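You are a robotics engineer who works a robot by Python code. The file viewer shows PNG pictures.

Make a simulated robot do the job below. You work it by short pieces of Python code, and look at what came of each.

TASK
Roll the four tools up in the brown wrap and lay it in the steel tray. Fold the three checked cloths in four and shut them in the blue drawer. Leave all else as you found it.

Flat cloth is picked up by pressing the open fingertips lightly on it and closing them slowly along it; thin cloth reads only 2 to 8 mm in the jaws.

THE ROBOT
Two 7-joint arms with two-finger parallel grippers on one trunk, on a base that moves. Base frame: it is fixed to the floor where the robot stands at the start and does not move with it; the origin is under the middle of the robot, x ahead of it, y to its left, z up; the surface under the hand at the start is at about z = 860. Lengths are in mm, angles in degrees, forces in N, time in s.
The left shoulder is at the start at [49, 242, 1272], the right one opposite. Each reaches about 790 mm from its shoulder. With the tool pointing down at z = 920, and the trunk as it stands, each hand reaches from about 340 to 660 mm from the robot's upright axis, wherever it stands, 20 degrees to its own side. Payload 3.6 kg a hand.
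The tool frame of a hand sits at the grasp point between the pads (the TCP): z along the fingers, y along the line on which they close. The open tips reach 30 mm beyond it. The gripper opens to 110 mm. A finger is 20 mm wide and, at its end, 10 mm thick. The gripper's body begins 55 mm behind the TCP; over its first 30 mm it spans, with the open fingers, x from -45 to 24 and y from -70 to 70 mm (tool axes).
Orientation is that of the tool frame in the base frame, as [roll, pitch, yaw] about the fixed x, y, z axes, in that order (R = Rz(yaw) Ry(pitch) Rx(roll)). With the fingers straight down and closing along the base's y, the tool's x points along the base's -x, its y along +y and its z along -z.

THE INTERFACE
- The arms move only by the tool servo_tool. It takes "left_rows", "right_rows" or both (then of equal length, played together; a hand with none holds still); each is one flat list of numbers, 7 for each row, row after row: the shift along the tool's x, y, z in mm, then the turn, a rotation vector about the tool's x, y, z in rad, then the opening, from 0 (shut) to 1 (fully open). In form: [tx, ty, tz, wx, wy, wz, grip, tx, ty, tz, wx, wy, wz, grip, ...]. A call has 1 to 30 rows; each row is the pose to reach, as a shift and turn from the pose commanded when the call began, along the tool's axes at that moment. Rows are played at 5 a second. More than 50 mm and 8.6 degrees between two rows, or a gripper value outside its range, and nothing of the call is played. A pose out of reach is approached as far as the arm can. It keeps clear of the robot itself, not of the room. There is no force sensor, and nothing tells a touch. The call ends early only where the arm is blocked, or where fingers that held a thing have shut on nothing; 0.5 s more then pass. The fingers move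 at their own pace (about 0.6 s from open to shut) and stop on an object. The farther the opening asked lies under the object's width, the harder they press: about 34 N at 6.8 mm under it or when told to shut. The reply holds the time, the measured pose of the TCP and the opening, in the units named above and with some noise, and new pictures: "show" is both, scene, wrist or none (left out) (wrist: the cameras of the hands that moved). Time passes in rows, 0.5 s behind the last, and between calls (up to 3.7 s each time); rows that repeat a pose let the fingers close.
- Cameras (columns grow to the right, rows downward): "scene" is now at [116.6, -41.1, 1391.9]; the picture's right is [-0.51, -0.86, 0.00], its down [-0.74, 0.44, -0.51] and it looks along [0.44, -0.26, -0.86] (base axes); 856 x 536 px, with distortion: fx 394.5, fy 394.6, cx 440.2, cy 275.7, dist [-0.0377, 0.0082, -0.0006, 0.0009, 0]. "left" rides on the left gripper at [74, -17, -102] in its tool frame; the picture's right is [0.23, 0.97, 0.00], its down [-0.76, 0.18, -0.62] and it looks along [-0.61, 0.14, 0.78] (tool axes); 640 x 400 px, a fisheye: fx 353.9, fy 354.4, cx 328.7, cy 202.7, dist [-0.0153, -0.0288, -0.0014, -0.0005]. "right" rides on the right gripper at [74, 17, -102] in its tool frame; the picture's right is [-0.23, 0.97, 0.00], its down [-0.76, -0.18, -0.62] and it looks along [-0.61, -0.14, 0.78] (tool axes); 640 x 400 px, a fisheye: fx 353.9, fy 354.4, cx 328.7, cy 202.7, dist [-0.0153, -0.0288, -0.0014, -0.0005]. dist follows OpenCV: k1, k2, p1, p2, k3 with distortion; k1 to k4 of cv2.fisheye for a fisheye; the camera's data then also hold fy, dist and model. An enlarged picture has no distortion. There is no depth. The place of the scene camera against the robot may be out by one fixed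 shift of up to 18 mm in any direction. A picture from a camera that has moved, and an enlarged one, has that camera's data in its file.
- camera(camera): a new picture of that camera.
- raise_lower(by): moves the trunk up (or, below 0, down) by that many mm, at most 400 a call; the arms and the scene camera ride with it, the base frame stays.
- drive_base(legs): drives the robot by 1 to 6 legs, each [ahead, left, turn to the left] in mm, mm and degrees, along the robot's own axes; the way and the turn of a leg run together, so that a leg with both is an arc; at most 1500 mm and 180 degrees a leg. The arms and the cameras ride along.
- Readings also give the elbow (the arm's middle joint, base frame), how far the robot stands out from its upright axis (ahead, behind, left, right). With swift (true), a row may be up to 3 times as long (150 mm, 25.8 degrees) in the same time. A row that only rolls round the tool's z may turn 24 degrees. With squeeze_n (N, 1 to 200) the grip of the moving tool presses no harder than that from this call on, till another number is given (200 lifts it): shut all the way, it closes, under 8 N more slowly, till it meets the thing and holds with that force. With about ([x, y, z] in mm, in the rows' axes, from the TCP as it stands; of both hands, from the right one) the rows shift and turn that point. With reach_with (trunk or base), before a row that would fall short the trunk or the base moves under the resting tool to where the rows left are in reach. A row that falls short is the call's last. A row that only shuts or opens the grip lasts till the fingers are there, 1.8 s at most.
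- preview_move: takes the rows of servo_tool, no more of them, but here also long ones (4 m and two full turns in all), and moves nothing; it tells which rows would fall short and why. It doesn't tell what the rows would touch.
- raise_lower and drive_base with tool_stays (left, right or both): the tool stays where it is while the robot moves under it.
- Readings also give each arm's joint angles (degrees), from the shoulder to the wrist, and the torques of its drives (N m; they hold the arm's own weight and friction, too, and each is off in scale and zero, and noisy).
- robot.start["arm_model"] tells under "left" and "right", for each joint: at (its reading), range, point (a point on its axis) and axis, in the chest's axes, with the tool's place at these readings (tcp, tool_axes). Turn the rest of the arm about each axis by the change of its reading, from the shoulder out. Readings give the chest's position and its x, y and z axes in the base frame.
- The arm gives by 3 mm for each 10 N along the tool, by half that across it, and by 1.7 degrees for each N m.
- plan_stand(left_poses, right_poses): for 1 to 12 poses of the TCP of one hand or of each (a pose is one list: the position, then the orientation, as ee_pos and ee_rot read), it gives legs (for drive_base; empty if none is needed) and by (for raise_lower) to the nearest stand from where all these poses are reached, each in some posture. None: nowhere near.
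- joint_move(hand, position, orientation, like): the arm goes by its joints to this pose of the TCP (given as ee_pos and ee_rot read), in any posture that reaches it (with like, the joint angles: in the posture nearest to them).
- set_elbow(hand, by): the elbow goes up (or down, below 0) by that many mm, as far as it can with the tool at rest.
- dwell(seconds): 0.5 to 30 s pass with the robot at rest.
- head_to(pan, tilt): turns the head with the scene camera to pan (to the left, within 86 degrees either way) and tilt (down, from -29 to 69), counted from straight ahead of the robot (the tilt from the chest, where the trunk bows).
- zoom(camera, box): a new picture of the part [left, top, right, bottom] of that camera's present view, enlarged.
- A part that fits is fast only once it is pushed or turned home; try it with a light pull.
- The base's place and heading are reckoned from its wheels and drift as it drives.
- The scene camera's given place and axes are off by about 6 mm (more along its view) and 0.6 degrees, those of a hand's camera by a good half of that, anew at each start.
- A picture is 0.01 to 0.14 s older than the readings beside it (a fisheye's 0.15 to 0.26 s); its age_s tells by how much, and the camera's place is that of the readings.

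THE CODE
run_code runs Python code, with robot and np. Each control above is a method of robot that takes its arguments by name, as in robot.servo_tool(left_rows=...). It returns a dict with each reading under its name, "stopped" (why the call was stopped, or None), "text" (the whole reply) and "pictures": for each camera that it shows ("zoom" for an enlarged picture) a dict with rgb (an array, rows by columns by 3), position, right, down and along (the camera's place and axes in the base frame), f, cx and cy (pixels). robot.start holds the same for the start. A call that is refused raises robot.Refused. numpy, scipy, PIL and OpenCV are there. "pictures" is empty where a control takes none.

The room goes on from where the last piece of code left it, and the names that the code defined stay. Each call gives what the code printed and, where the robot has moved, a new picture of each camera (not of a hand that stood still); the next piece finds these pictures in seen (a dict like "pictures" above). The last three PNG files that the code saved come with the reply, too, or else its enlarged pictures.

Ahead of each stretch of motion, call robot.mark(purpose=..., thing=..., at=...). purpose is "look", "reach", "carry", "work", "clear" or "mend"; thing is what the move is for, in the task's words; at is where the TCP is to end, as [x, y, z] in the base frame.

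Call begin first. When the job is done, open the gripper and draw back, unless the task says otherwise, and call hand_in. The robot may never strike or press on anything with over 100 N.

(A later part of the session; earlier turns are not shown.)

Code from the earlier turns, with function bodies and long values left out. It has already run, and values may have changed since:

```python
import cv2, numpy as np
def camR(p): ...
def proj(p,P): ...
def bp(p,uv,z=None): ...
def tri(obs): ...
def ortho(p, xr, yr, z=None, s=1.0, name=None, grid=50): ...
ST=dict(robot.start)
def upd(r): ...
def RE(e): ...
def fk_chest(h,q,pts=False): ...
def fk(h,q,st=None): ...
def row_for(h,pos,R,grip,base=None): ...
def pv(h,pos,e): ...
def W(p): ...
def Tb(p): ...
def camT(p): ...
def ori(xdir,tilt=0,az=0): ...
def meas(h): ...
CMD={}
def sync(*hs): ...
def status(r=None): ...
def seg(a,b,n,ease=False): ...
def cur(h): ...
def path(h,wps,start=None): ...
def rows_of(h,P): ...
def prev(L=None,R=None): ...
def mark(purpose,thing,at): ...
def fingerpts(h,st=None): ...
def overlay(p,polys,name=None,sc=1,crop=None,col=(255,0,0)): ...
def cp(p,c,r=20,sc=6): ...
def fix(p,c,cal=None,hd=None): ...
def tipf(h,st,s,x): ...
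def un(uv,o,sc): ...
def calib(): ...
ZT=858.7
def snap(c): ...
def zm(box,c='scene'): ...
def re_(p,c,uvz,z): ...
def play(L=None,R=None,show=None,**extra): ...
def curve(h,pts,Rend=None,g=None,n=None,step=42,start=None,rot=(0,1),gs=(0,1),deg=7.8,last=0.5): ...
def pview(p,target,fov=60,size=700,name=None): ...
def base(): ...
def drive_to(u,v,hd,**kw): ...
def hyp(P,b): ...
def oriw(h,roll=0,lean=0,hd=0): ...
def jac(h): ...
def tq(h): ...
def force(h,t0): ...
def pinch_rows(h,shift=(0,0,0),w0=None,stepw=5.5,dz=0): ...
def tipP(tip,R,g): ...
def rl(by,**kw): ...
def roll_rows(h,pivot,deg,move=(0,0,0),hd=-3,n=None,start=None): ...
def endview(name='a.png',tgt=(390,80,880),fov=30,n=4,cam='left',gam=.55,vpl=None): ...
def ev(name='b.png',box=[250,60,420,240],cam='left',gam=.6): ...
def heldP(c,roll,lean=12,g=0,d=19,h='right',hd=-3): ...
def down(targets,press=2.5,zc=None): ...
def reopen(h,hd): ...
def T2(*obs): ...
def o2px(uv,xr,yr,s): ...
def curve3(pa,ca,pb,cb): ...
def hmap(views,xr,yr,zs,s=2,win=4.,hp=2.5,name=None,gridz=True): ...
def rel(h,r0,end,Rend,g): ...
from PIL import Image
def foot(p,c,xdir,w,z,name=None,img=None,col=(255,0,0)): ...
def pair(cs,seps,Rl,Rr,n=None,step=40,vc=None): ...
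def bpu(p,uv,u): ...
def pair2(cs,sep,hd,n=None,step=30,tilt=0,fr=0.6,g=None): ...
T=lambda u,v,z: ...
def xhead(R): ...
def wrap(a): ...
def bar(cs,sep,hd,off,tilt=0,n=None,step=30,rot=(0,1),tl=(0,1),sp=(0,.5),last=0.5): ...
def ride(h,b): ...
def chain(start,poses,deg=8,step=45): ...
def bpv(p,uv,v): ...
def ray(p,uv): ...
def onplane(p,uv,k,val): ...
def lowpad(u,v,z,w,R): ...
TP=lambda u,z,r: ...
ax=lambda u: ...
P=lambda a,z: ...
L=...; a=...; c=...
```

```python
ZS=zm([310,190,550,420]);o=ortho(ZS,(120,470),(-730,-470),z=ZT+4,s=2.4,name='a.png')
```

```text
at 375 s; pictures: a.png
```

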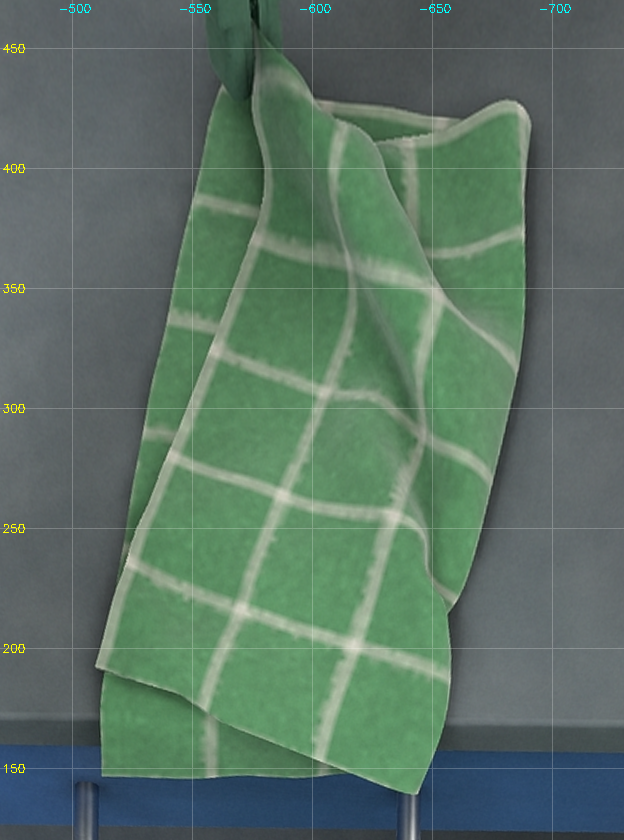

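```python
mark('mend','green cloth: draw the upper layer straight',(212,-543,890))
R=curve('right',[(255,-640,985),(251,-556,950),(251,-556,902)],ori(255),g=0,step=36,gs=(0,.6))
R+=path('right',[((251,-556,889.8),None,0,-2)],start=R[-1])
L=curve('left',[(410,-560,906),(397,-553,900)],ori(38),n=len(R)-2)
L+=path('left',[((397,-553,891.8),None,0,-2)],start=L[-1])
if prev(L,R):
    play(L,R)
    print(meas('left')[0]-CMD['left'][0],meas('right')[0]-CMD['right'][0])
    R=path('right',[((213,-543,889.8),ori(266),0,-5)])
    if prev(None,R): play(None,R)
    status()
    ZS=zm([310,190,550,420]);Image.fromarray(ZS['rgb']).save('a.png')
    ZR=zm([0,0,480,270],'right');Image.fromarray(ZR['rgb']).save('b.png')
    c=zm([120,20,520,270],'left');Image.fromarray(c['rgb']).save('c.png')
```

```text
preview(11 rows): every row is in reach
[1.  0.4 2.4] [0.4 1.5 0.5]
preview(5 rows): every row is in reach
left tcp [ 398.  -552.6  894.2] d [1.  0.4 2.4] x [0.79, 0.61, 0.0] z [0.0, -0.0, -1.0] grip 2.0 
   q [78.1, 12.1, -67.2, 60.7, 102.2, -116.4, -55.9] tq [14.01, 0.51, 4.54, 2.03, -0.44, 0.0, 0.19] elb [ 183.  -358.4 1073. ]
right tcp [ 213.5 -542.1  890.3] d [0.5 0.9 0.5] x [-0.07, -1.0, -0.0] z [0.01, 0.0, -1.0] grip 0.0 
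   q [98.1, -6.7, -106.4, 83.2, 116.4, -87.5, 25.7] tq [13.44, -0.04, 6.14, -0.8, 0.5, 0.06, 0.01] elb [ 162.3 -816.3 1161.1]
base [-208.7 -613.1] -4.3 chest [-149.6 -615.7 1176.7] bow 9.0 t 378.7 out [660.0, 320.0, 360.0, 300.0] stopped None
at 379 s; pictures: scene, right, left, a.png, b.png, c.png
```

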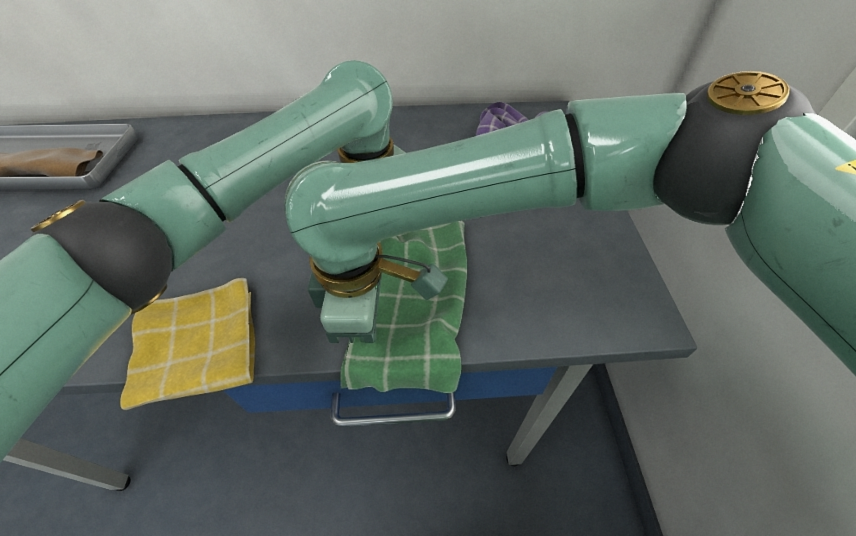

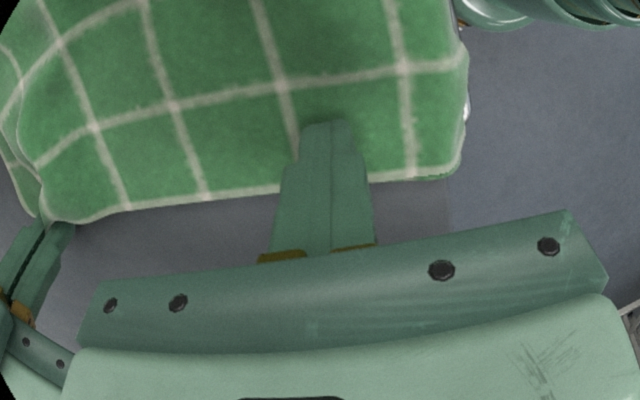

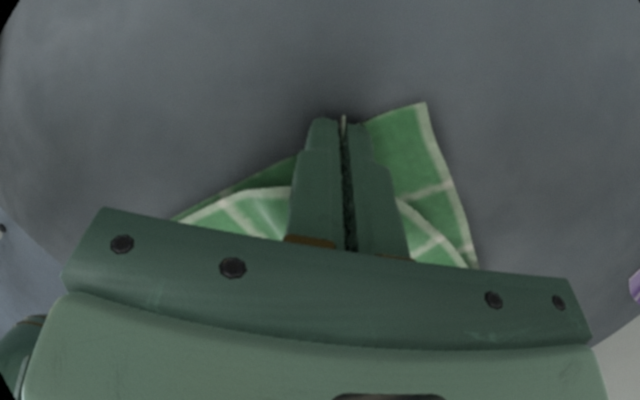

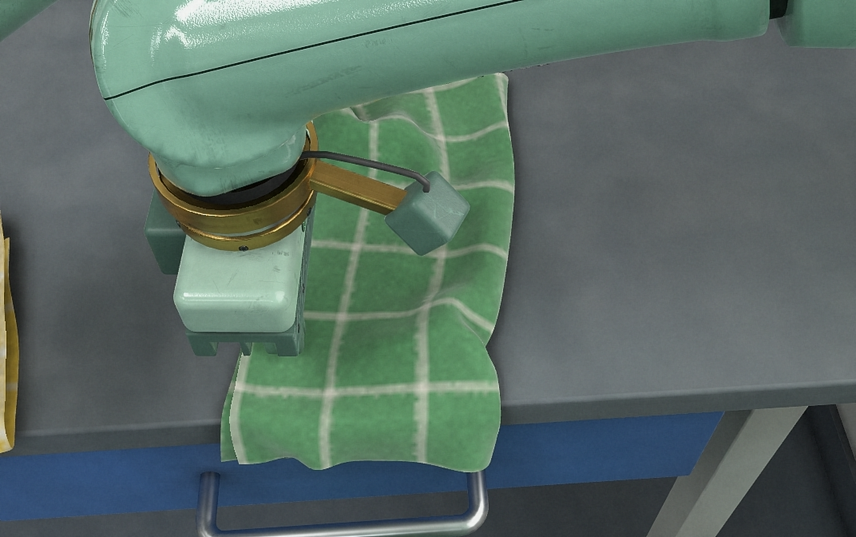

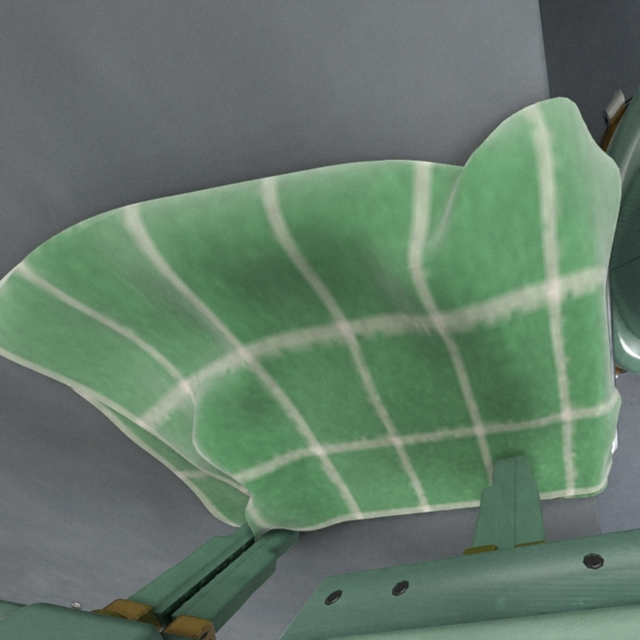

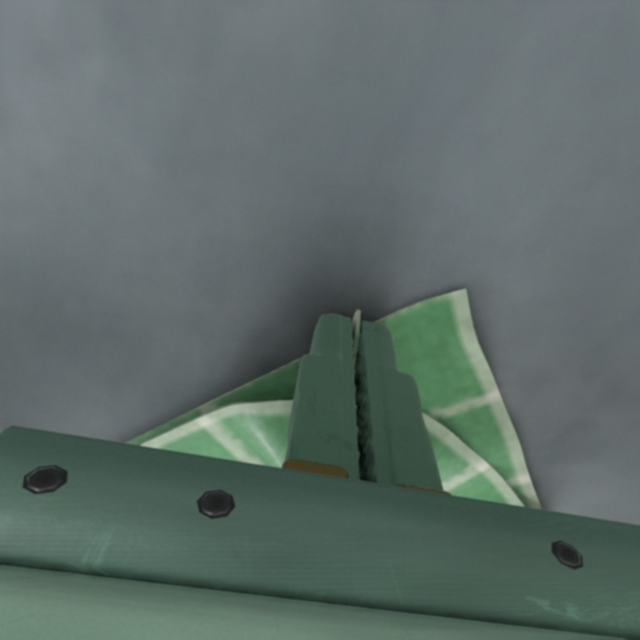

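```python
pl=CMD['left'][0];yl=CMD['left'][1].apply([0,1,0])
mark('mend','green cloth: smooth the far edge',(392,-592,935))
L=path('left',[(pl+yl*4+[0,0,2],None,14,-1),(pl+yl*11+[0,0,4],None,28,-1),(pl+yl*12+[0,0,25],None,30,-1),(pl+yl*20+[0,0,48],None,24,-1)])
R=path('right',[(CMD['right'][0]+[0,0,-1.8],None,0,-1)])
if prev(L,R): play(L,R)
print(meas('right')[0]-CMD['right'][0],meas('left')[0])
c=zm([200,20,500,245],'left');Image.fromarray(c['rgb']).save('c.png')
b=zm([0,60,160,240],'right');Image.fromarray(b['rgb']).save('b.png')
```

```text
preview(4 rows): every row is in reach
[0.7 1.1 2.1] [ 410.3 -568.9  939.8]
at 380 s; pictures: scene, left, c.png, b.png
```

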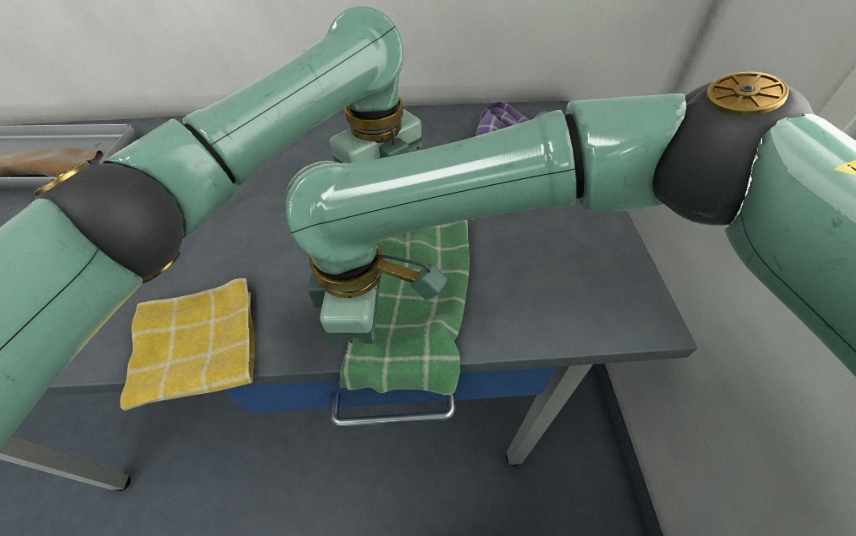

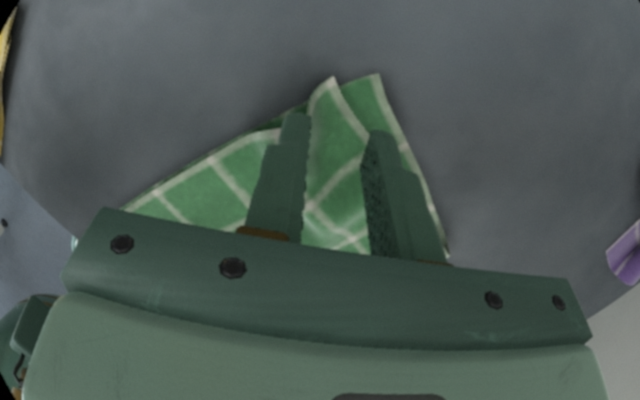

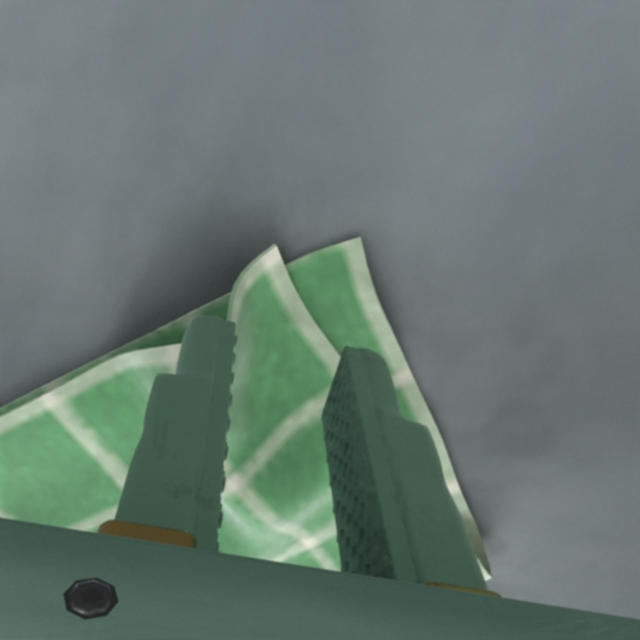

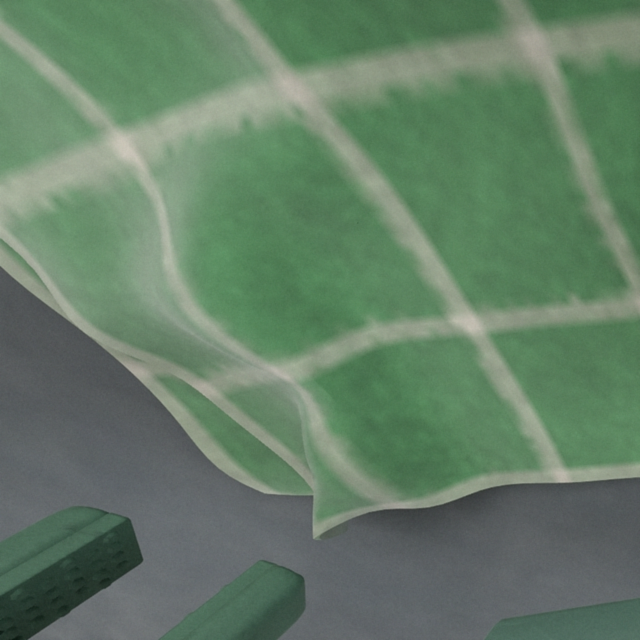

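```python
print(T2((c,(275,244)),(b,(322,538))),bp(c,(360,237),863).round(0),bp(c,(338,370),866).round(0))
L=path('left',[((404,-574,912),None,0,-2),((405,-574,893.2),None,0,-3),((419,-581,893.2),None,0,-3),((421,-582,908),None,0,-1)])
if prev(L): play(L)
mark('clear','green cloth',(330,-400,1005))
L=curve('left',[(421,-575,985),(330,-400,1005)],ori(75),g=40,rot=(.2,1))
R=curve('right',[(213,-548,985),(265,-790,1000)],oriw('right',-22,0,-4),g=56,rot=(.3,1),gs=(.3,1))
if prev(L,R): play(L,R)
status()
ZS=zm([310,190,550,420]);Image.fromarray(ZS['rgb']).save('a.png')
o=ortho(ZS,(120,470),(-730,-470),z=ZT+4,s=2.4,name='b.png')
```

```text
([419.1, -551.1, 867.2], np.float64(2.8)) [ 439. -569.  863.] [ 410. -598.  866.]
preview(9 rows): every row is in reach
preview(9 rows): every row is in reach
left tcp [ 331.  -398.5 1004.3] d [ 1.   1.5 -0.7] x [0.26, 0.97, -0.0] z [0.0, -0.0, -1.0] grip 40.0 
   q [89.3, 45.8, -72.7, 96.4, 128.6, -125.7, -7.5] tq [13.62, 1.88, 6.81, 0.08, -0.23, -0.16, 0.21] elb [ 136.4 -189.6 1143.2]
right tcp [ 265.  -789.8  999.3] d [ 0.   0.2 -0.7] x [-0.07, -1.0, 0.0] z [0.37, -0.03, -0.93] grip 56.0 
   q [113.1, 39.1, -105.9, 120.5, 100.2, -89.7, 20.5] tq [14.0, -0.91, 6.69, -1.69, -0.22, -0.22, 0.06] elb [   93.1 -1051.6  1230. ]
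base [-208.8 -613.1] -4.3 chest [-149.3 -615.5 1176.9] bow 9.0 t 384.6 out [580.0, 320.0, 520.0, 490.0] stopped None
at 385 s; pictures: scene, right, left, a.png, b.png
```

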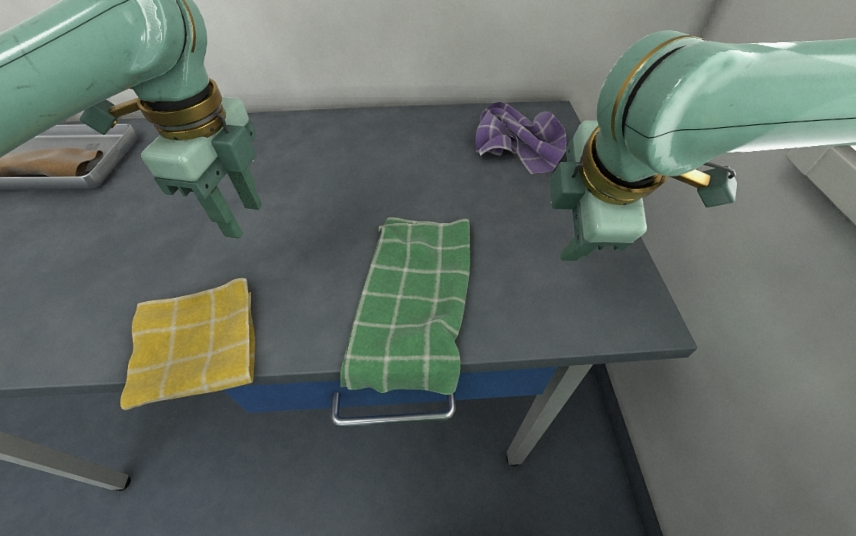

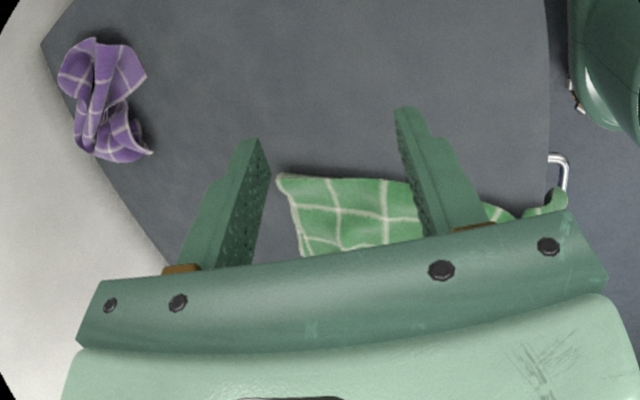

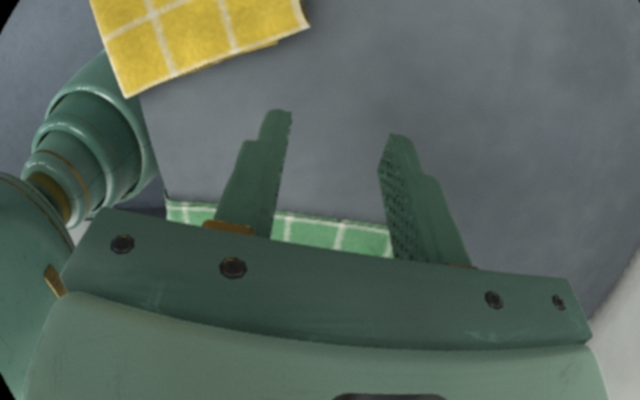

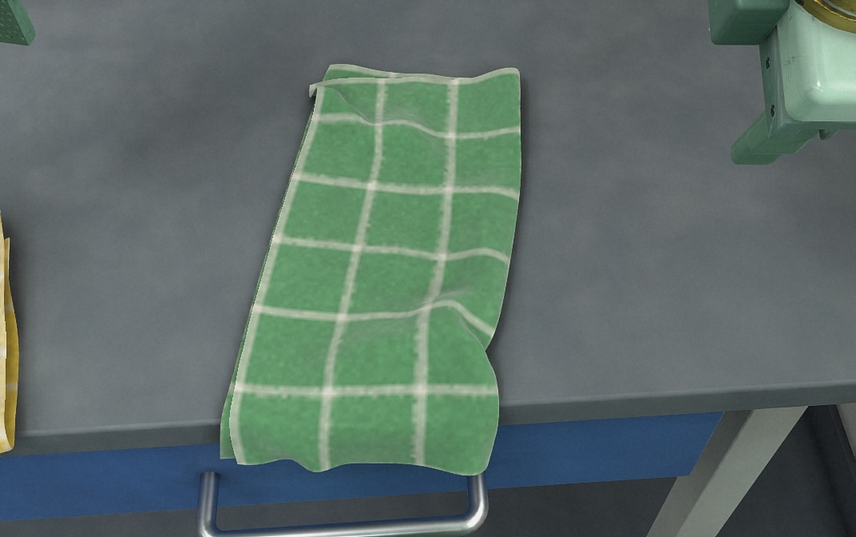

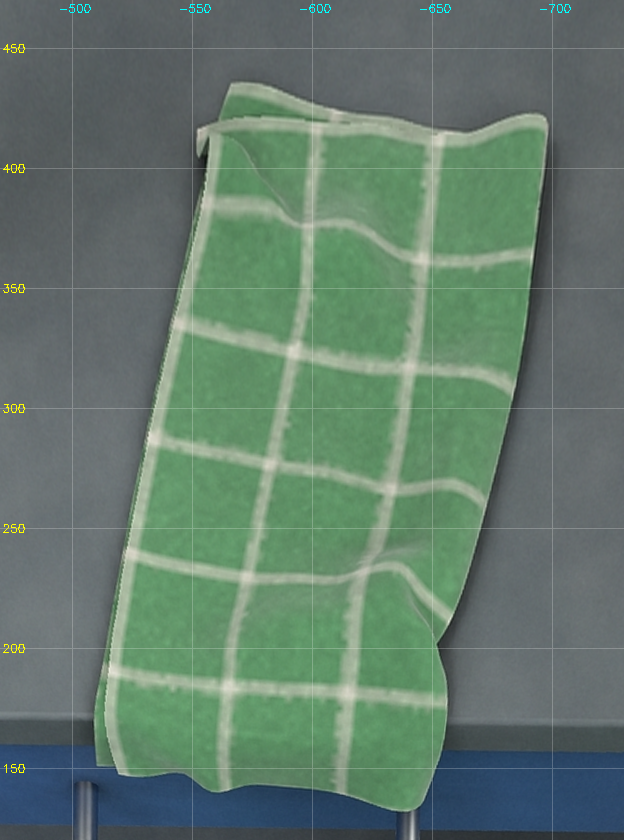

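```python
H0=zm([320,360,480,440]);HR0=zm([500,110,620,240],'right')
mark('reach','green cloth: its short end',(140,-583,870))
drive_to(-320,-412,0)
status()
p=snap('scene');uv=proj(p,np.array([[150,-575,830.]]))[0]
H1=zm([int(uv[0]-90),int(uv[1]-60),int(uv[0]+90),int(uv[1]+53)]);Image.fromarray(H1['rgb']).save('b.png')
Image.fromarray(H0['rgb']).save('a.png')
HR=zm([250,0,570,240],'right');Image.fromarray(HR['rgb']).save('c.png')
```

```text
left tcp [ 203.2 -161.7 1004.5] d [0. 0. 0.] x [0.19, 0.98, -0.0] z [0.0, -0.0, -1.0] grip 40.0 
   q [89.4, 45.7, -72.8, 96.3, 128.7, -125.8, -7.4] tq [13.28, 2.05, 6.72, 0.58, -0.33, -0.06, 0.17] elb [  -5.    33.2 1142.7]
right tcp [ 165.5 -555.  1000. ] d [0. 0. 0.] x [0.0, -1.0, 0.0] z [0.37, -0.0, -0.93] grip 56.0 
   q [113.2, 38.8, -105.9, 120.3, 100.4, -89.9, 20.6] tq [13.34, -0.11, 7.27, -2.19, -0.31, -0.2, 0.05] elb [  11.7 -827.6 1229.9]
base [-316.7 -412.8] -0.2 chest [-261.  -411.3 1177. ] bow 9.0 t 386.9 out [580.0, 290.0, 520.0, 480.0] stopped None
at 387 s; pictures: scene, right, left, b.png, a.png, c.png
```

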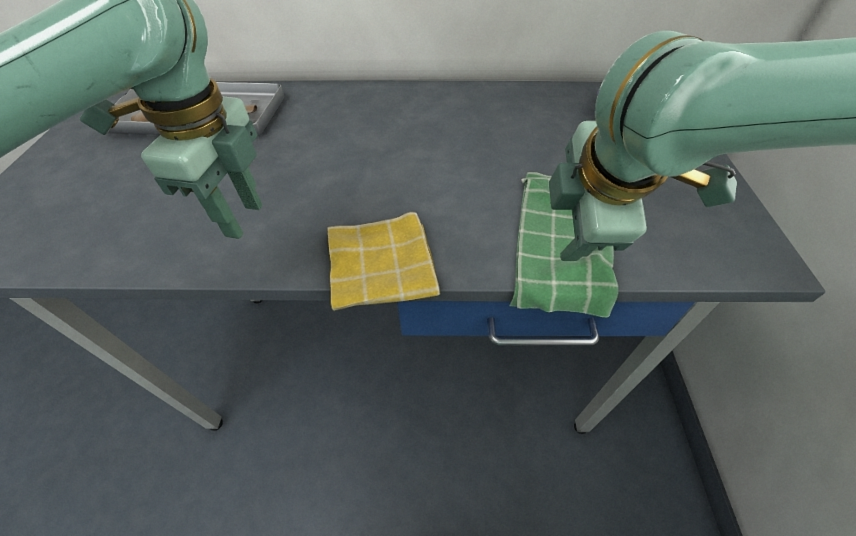

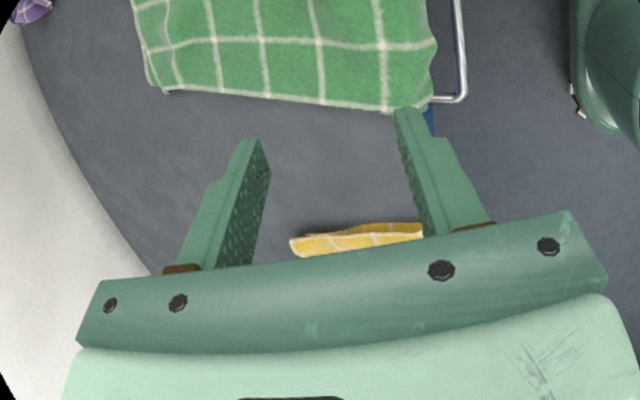

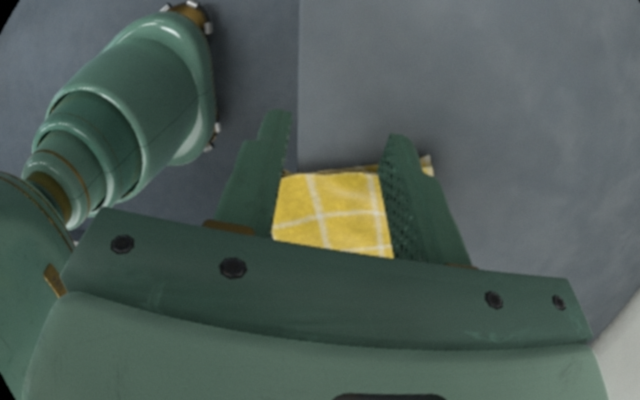

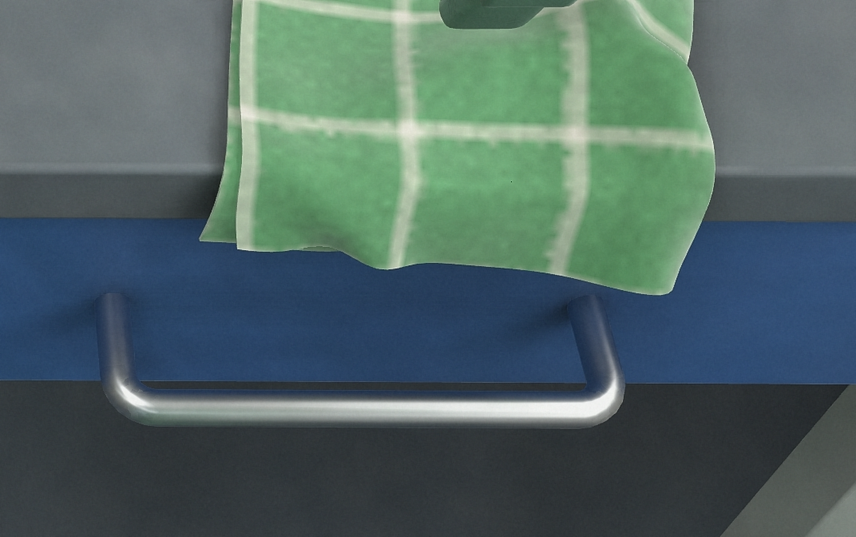

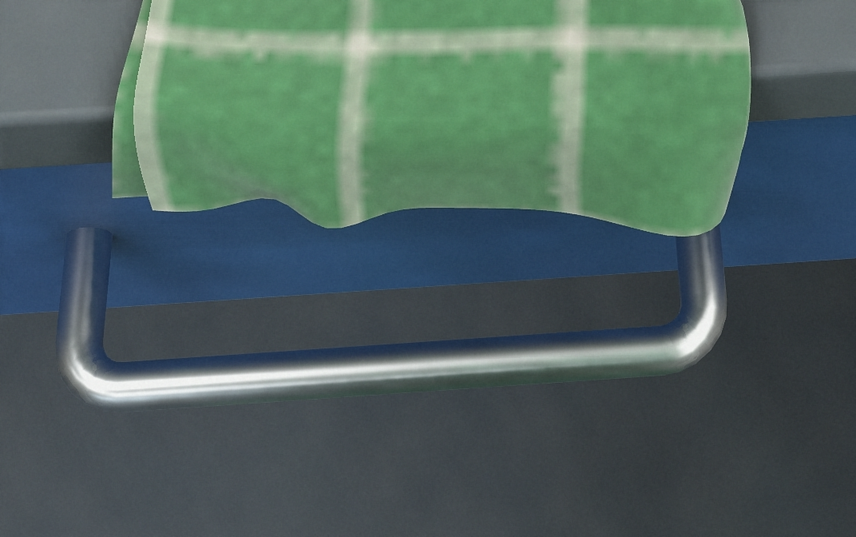

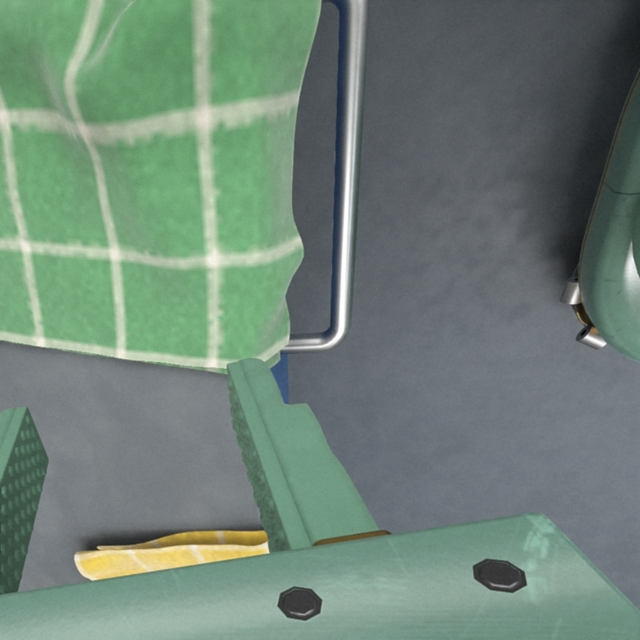

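```python
print('bar L bend',T2((H1,(128,403)),(HR,(336,338))),T2((H1,(128,403)),(H0,(88,378))))
print('bar R bend',T2((H1,(604,407)),(H0,(698,345))),'root L',T2((H1,(112,297)),(H0,(90,232))))
print('r1 end',T2((H1,(397,267)),(HR,(302,245))),'r2 end',T2((H1,(557,273)),(HR,(297,99))),'C',T2((H1,(237,249)),(H0,(153,210))),'low corner',T2((H1,(199,240)),(H0,(113,198))))
print('r1c5',T2((H1,(408,130)),(HR,(212,260))),'r2c5',T2((H1,(574,136)),(HR,(205,115))))
print('edge',bp(H1,(100,172),ZT).round(1),bp(H1,(800,176),ZT).round(1),'right cam edge',bp(HR,(274,400),ZT).round(1))
print('slab bottom',onplane(H1,(100,218),0,174))
```

```text
bar L bend ([135.6, -489.1, 778.7], np.float64(1.8)) ([139.7, -488.4, 775.6], np.float64(0.8))
bar R bend ([135.4, -642.6, 777.6], np.float64(0.4)) root L ([177.0, -486.4, 779.4], np.float64(0.1))
r1 end ([144.7, -562.1, 846.3], np.float64(0.9)) r2 end ([146.6, -612.2, 839.9], np.float64(0.6)) C ([155.4, -515.6, 842.3], np.float64(0.4)) low corner ([160.7, -505.3, 839.0], np.float64(0.2))
r1c5 ([178.3, -566.7, 868.9], np.float64(1.3)) r2c5 ([174.4, -615.4, 870.6], np.float64(1.5))
edge [ 172.2 -474.   858.7] [ 169.  -685.   858.7] right cam edge [ 156.6 -494.9  858.7]
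slab bottom [ 174.  -476.9  831.3]
at 387 s; pictures: none, as the robot has not moved
```

```python
Rh=oriw('right',-90,0,-6)
print(Rh.as_matrix().round(2))
def lowpad(u,v,z,w,R):
    s=np.sign(R.apply([0,1,0])[2]);return (np.array([u,v,z])+R.apply([0,s*w/2,-30]),R,w/110)
pre=lowpad(128,-581,822,62,Rh)[0]
R=curve('right',[(115,-572,950),(92,-577,890),pre],Rh,g=62,step=32,rot=(0,.85))
if prev(None,R):
    mark('reach','green cloth: its short end',pre)
    play(None,R);status()
    ZR=zm([120,0,480,260],'right');Image.fromarray(ZR['rgb']).save('a.png')
    ZS=zm([470,240,670,380]);Image.fromarray(ZS['rgb']).save('b.png')
```

```text
[[-0.1 -0.   1. ]
 [-1.  -0.  -0.1]
 [ 0.  -1.  -0. ]]
preview(11 rows): every row is in reach
left tcp [ 203.5 -162.4 1004.5] d [ 0.3 -0.7  0. ] x [0.19, 0.98, 0.0] z [0.0, -0.0, -1.0] grip 40.0 
   q [89.4, 45.7, -72.8, 96.3, 128.7, -125.8, -7.4] tq [13.12, 2.28, 6.48, 0.42, -0.26, -0.21, 0.19] elb [  -5.    33.2 1142.7]
right tcp [  98.3 -578.5  852.8] d [ 0.1 -0.6 -0.2] x [-0.1, -0.99, 0.0] z [0.99, -0.1, -0.0] grip 62.0 
   q [61.0, 33.6, -122.1, 116.3, 7.0, -141.9, 80.9] tq [9.47, 1.06, 4.2, 2.24, -0.81, -0.78, 0.05] elb [ -36.2 -806.   993.3]
base [-316.5 -413. ] -0.2 chest [-260.6 -412.  1177. ] bow 9.0 t 390.1 out [580.0, 290.0, 520.0, 470.0] stopped None
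at 390 s; pictures: scene, right, a.png, b.png
```

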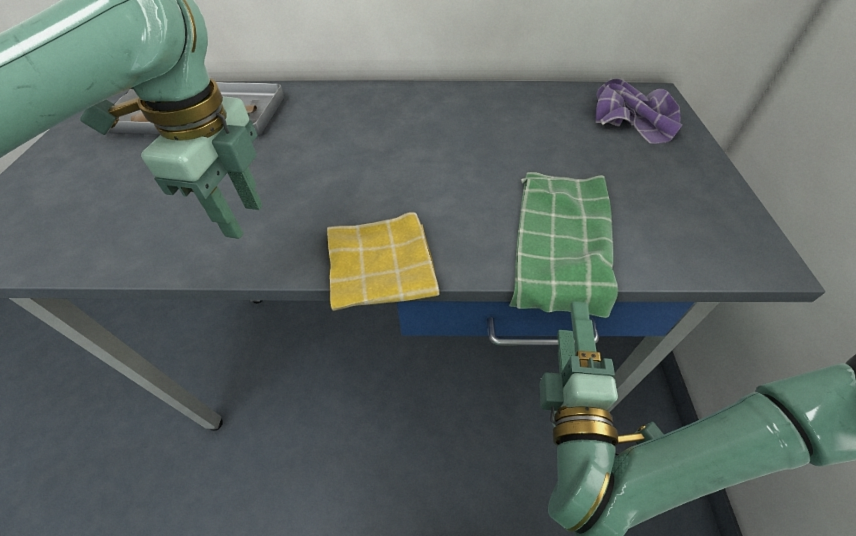

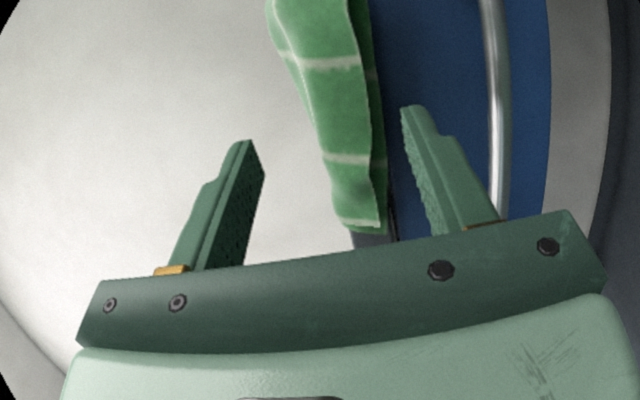

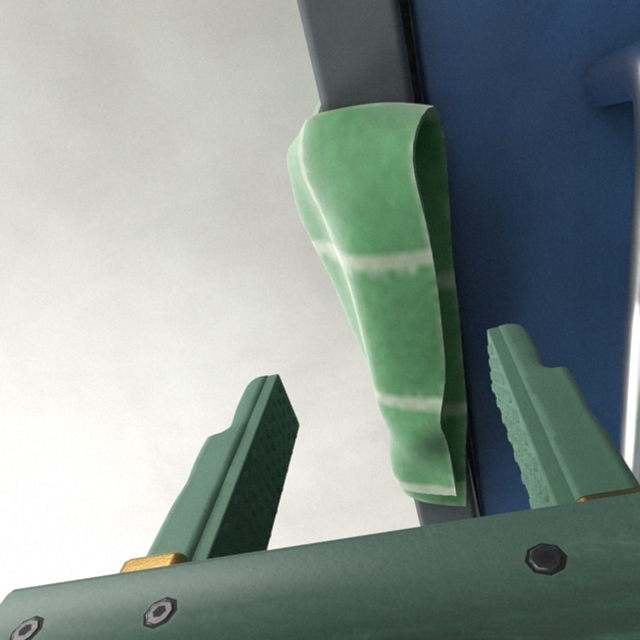

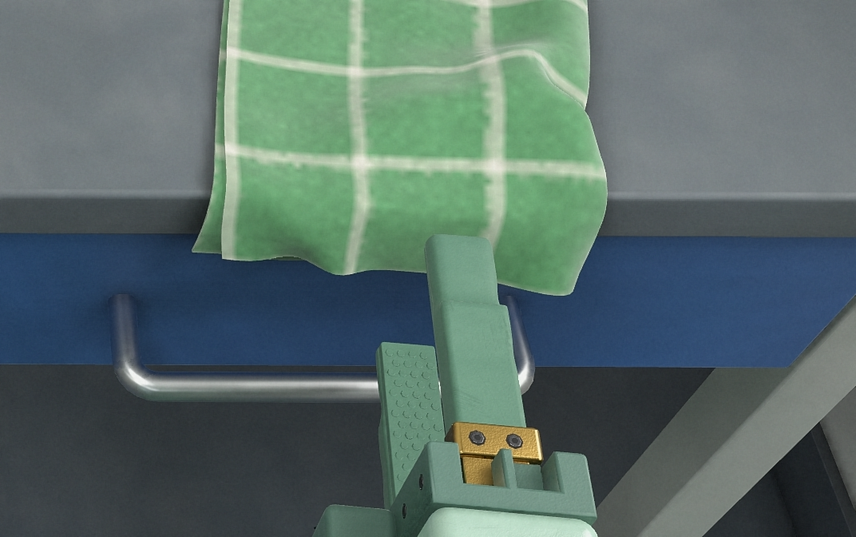

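```python
tp=bp(ZS,(407,344),822);told=meas('right')[0]+Rh.apply([0,31,30]);print(tp.round(1),told.round(1))
off=told-tp
edge=bp(ZS,(700,194),ZT)[0]*0.5+bp(ZS,(100,193),ZT)[0]*0.5+off[0];print('table face in hand coords',edge)
print('lower r2',[onplane(ZR,(454,281),0,u) for u in (152,160)],'lower r1',[onplane(ZR,(466,409),0,u) for u in (152,160)])
E=edge-3.5
R=[lowpad(u,-583-(u-E)*0.1,z,w,Rh) for u,z,w in [(E-20,822,62),(E-1,823,61),(E,830,56),(E-2,836,52),(E-8,843,46),(E-14,851,39),(E-17,856,34),(E-9,856,32),(E-2,856,30)]]
if prev(None,R):
    mark('reach','green cloth: both layers of its short end',R[-1][0])
    play(None,R);status()
    ZR=zm([180,0,460,240],'right');Image.fromarray(ZR['rgb']).save('a.png')
    ZS=zm([470,220,670,360]);Image.fromarray(ZS['rgb']).save('b.png')
```

```text
[ 129.2 -585.5  822. ] [ 128.1 -581.6  821.8]
table face in hand coords 171.50170709248334
lower r2 [array([ 152. , -600.9,  825.5]), array([ 160., -599.,  825.])] lower r1 [array([ 152. , -554. ,  827.7]), array([ 160. , -549.8,  827.3])]
preview(9 rows): every row is in reach
left tcp [ 203.5 -162.5 1004.5] d [ 0.3 -0.8  0. ] x [0.19, 0.98, 0.0] z [0.0, -0.0, -1.0] grip 40.0 
   q [89.4, 45.7, -72.8, 96.3, 128.6, -125.8, -7.4] tq [13.43, 2.4, 6.36, 0.71, -0.34, -0.09, 0.18] elb [  -5.    33.2 1142.7]
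right tcp [ 136.5 -579.9  870.7] d [ 0.3 -0.2 -0.3] x [-0.1, -0.99, 0.0] z [0.99, -0.1, 0.0] grip 30.2 
   q [67.7, 33.5, -122.3, 115.5, 8.7, -135.8, 78.3] tq [10.92, 1.84, 4.7, 2.27, -0.76, -0.79, 0.0] elb [ -16.5 -805.8 1019.1]
base [-316.5 -413. ] -0.2 chest [-260.8 -411.9 1177.2] bow 9.0 t 392.3 out [580.0, 290.0, 520.0, 470.0] stopped None
at 392 s; pictures: scene, right, a.png, b.png
```

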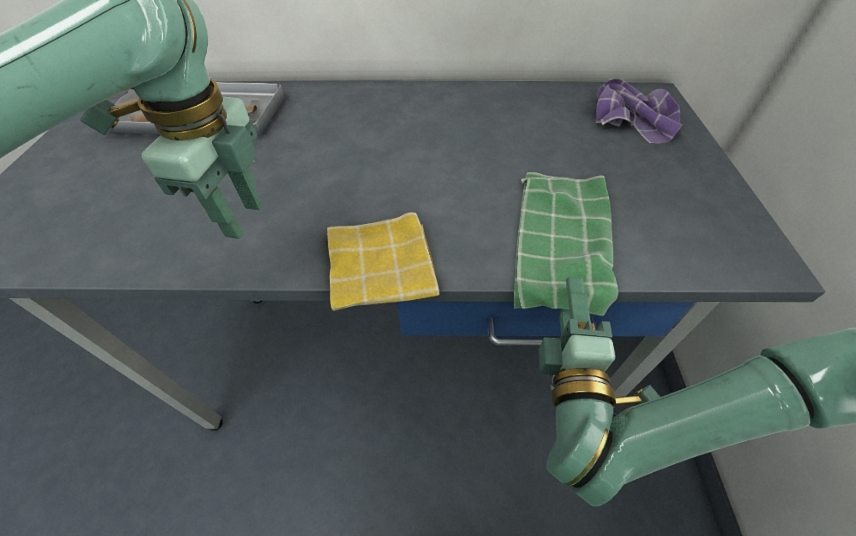

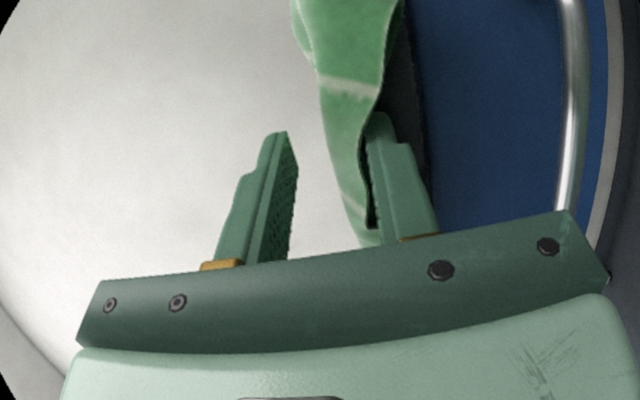

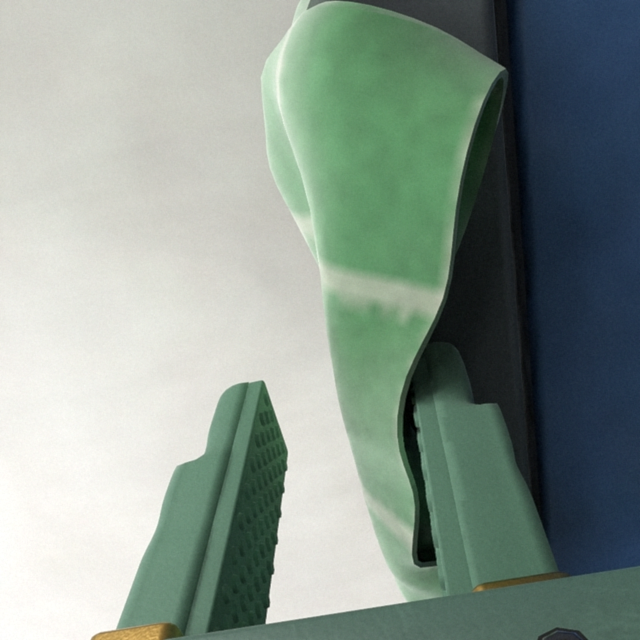

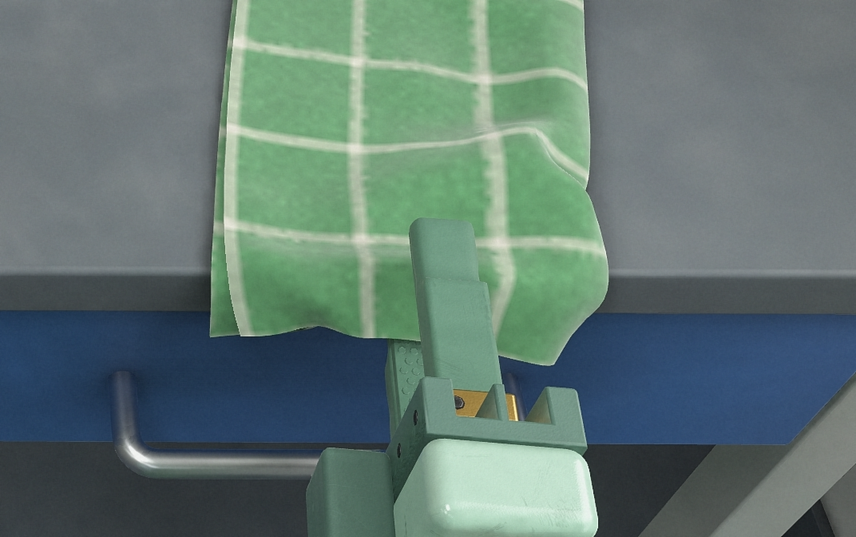

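```python
R=[lowpad(E-3,-582.7,856,18,Rh),lowpad(E-4,-582.6,856,6,Rh)]
R+=[(R[-1][0]+[0,0,-1],Rh,0)]*3
play(None,R);print('grip',ST['right_grip_width'])
mark('work','green cloth: second fold',(115,-577,1028))
ax=lambda u:-582.5-(u-164)*0.13
TP=lambda u,z,r:tipP((u,ax(u),z),oriw('right',r,0,-7),0)
R=[TP(*q) for q in [(163,866,-85),(159,882,-78),(154,900,-71),(149,918,-64),(143,936,-56),(137,953,-48),(131,968,-40),(126,981,-32),(123,992,-25),(122,999,-19)]]
if ST['right_grip_width']>1 and prev(None,R):
    play(None,R);status()
    ZR=zm([80,0,520,260],'right');Image.fromarray(ZR['rgb']).save('a.png')
    ZS=zm([460,170,730,370]);Image.fromarray(ZS['rgb']).save('b.png')
```

```text
grip 3.0
preview(10 rows): every row is in reach
left tcp [ 203.5 -162.6 1004.5] d [ 0.4 -0.9  0. ] x [0.19, 0.98, 0.0] z [0.0, -0.0, -1.0] grip 40.0 
   q [89.4, 45.7, -72.8, 96.3, 128.7, -125.8, -7.4] tq [13.62, 2.53, 6.88, 0.57, -0.36, -0.13, 0.2] elb [  -5.    33.2 1142.7]
right tcp [ 113.  -576.1 1028. ] d [ 0.7 -0.2  0.6] x [-0.12, -0.99, -0.0] z [0.32, -0.04, -0.95] grip 3.0 
   q [99.8, 44.5, -83.7, 130.1, 115.1, -117.3, 40.3] tq [12.63, -0.01, 6.73, -1.74, -0.18, -0.26, 0.1] elb [   0.3 -852.5 1181. ]
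base [-316.5 -413. ] -0.2 chest [-260.7 -412.1 1177. ] bow 9.0 t 395.9 out [580.0, 290.0, 520.0, 510.0] stopped None
at 396 s; pictures: scene, right, a.png, b.png
```

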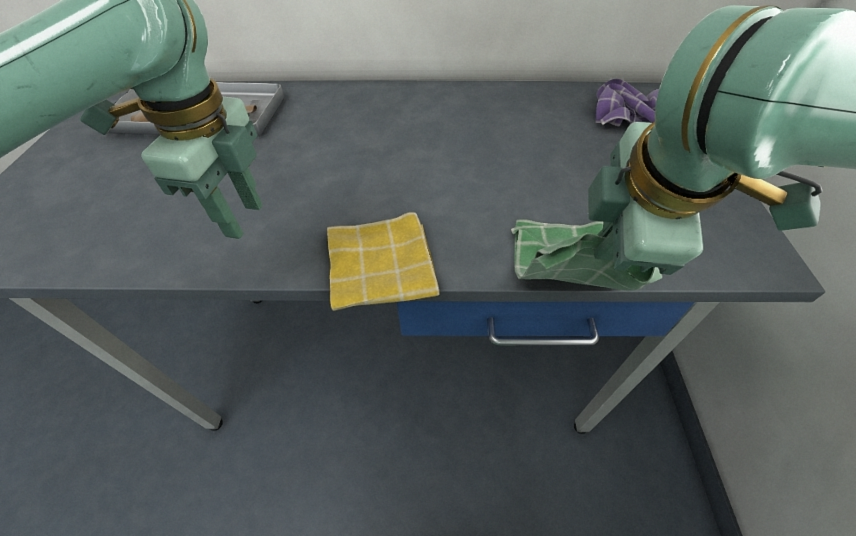

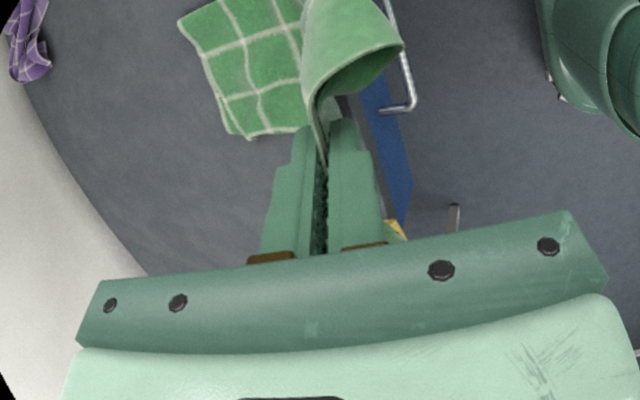

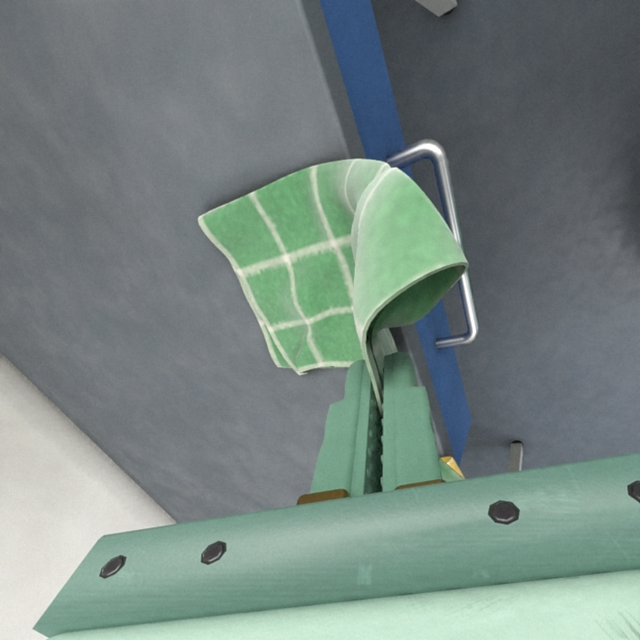

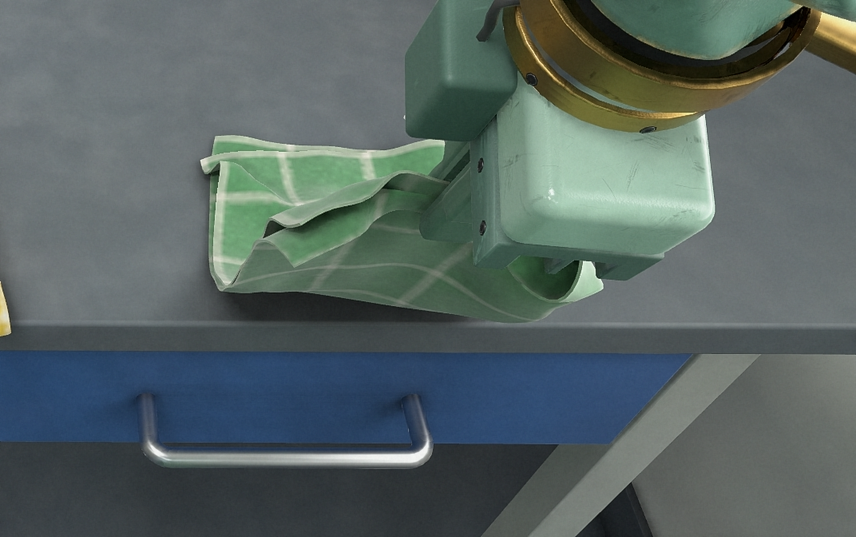

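```python
print('corner',bp(ZR,(277,366),ZT+3).round(0),bp(ZS,(215,137),ZT+3).round(0),'crease',bp(ZR,(197,218),ZT+10).round(0),'r1',bp(ZR,(268,330),ZT+5).round(0),'r2',bp(ZR,(239,272),ZT+5).round(0))
print('crease c2',bp(ZR,(313,167),ZT+12).round(0),'hem c2',bp(ZS,(220,258),ZT+4).round(0))
```

```text
corner [ 305. -533.  862.] [ 312. -533.  862.] crease [ 294. -662.  869.] r1 [ 291. -569.  864.] r2 [ 288. -619.  864.]
crease c2 [ 186. -659.  871.] hem c2 [ 215. -523.  863.]
at 396 s; pictures: none, as the robot has not moved
```

```python
mark('work','green cloth: second fold',(281,-594,912))
ax=lambda u:-577-(u-122)*0.108
R=[TP(*q) for q in [(128,994,-16),(151,984,-11),(180,971,-5),(208,954,1),(234,934,6),(256,914,10),(269,899,13),(272,890,16)]]
if prev(None,R):
    play(None,R);status()
    ZR=zm([80,0,520,260],'right');Image.fromarray(ZR['rgb']).save('a.png')
    ZS=zm([460,170,730,370]);Image.fromarray(ZS['rgb']).save('b.png')
```

```text
preview(8 rows): every row is in reach
left tcp [ 203.6 -162.5 1004.6] d [ 0.4 -0.8  0.1] x [0.19, 0.98, 0.0] z [0.0, -0.0, -1.0] grip 40.0 
   q [89.4, 45.7, -72.8, 96.3, 128.7, -125.8, -7.4] tq [12.52, 2.56, 6.94, 0.23, -0.37, -0.07, 0.13] elb [  -5.    33.2 1142.7]
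right tcp [ 281.3 -595.3  918.2] d [ 1.1 -1.1 -0.6] x [-0.12, -0.99, -0.0] z [-0.27, 0.03, -0.96] grip 3.0 
   q [88.4, 14.5, -80.1, 41.8, 130.6, -124.9, -12.2] tq [18.79, 0.04, 5.16, 0.26, 0.27, -0.15, 0.06] elb [  62.6 -705.4 1122. ]
base [-316.5 -413. ] -0.2 chest [-260.6 -412.  1177. ] bow 9.0 t 398.1 out [710.0, 290.0, 520.0, 360.0] stopped None
at 398 s; pictures: scene, right, a.png, b.png
```

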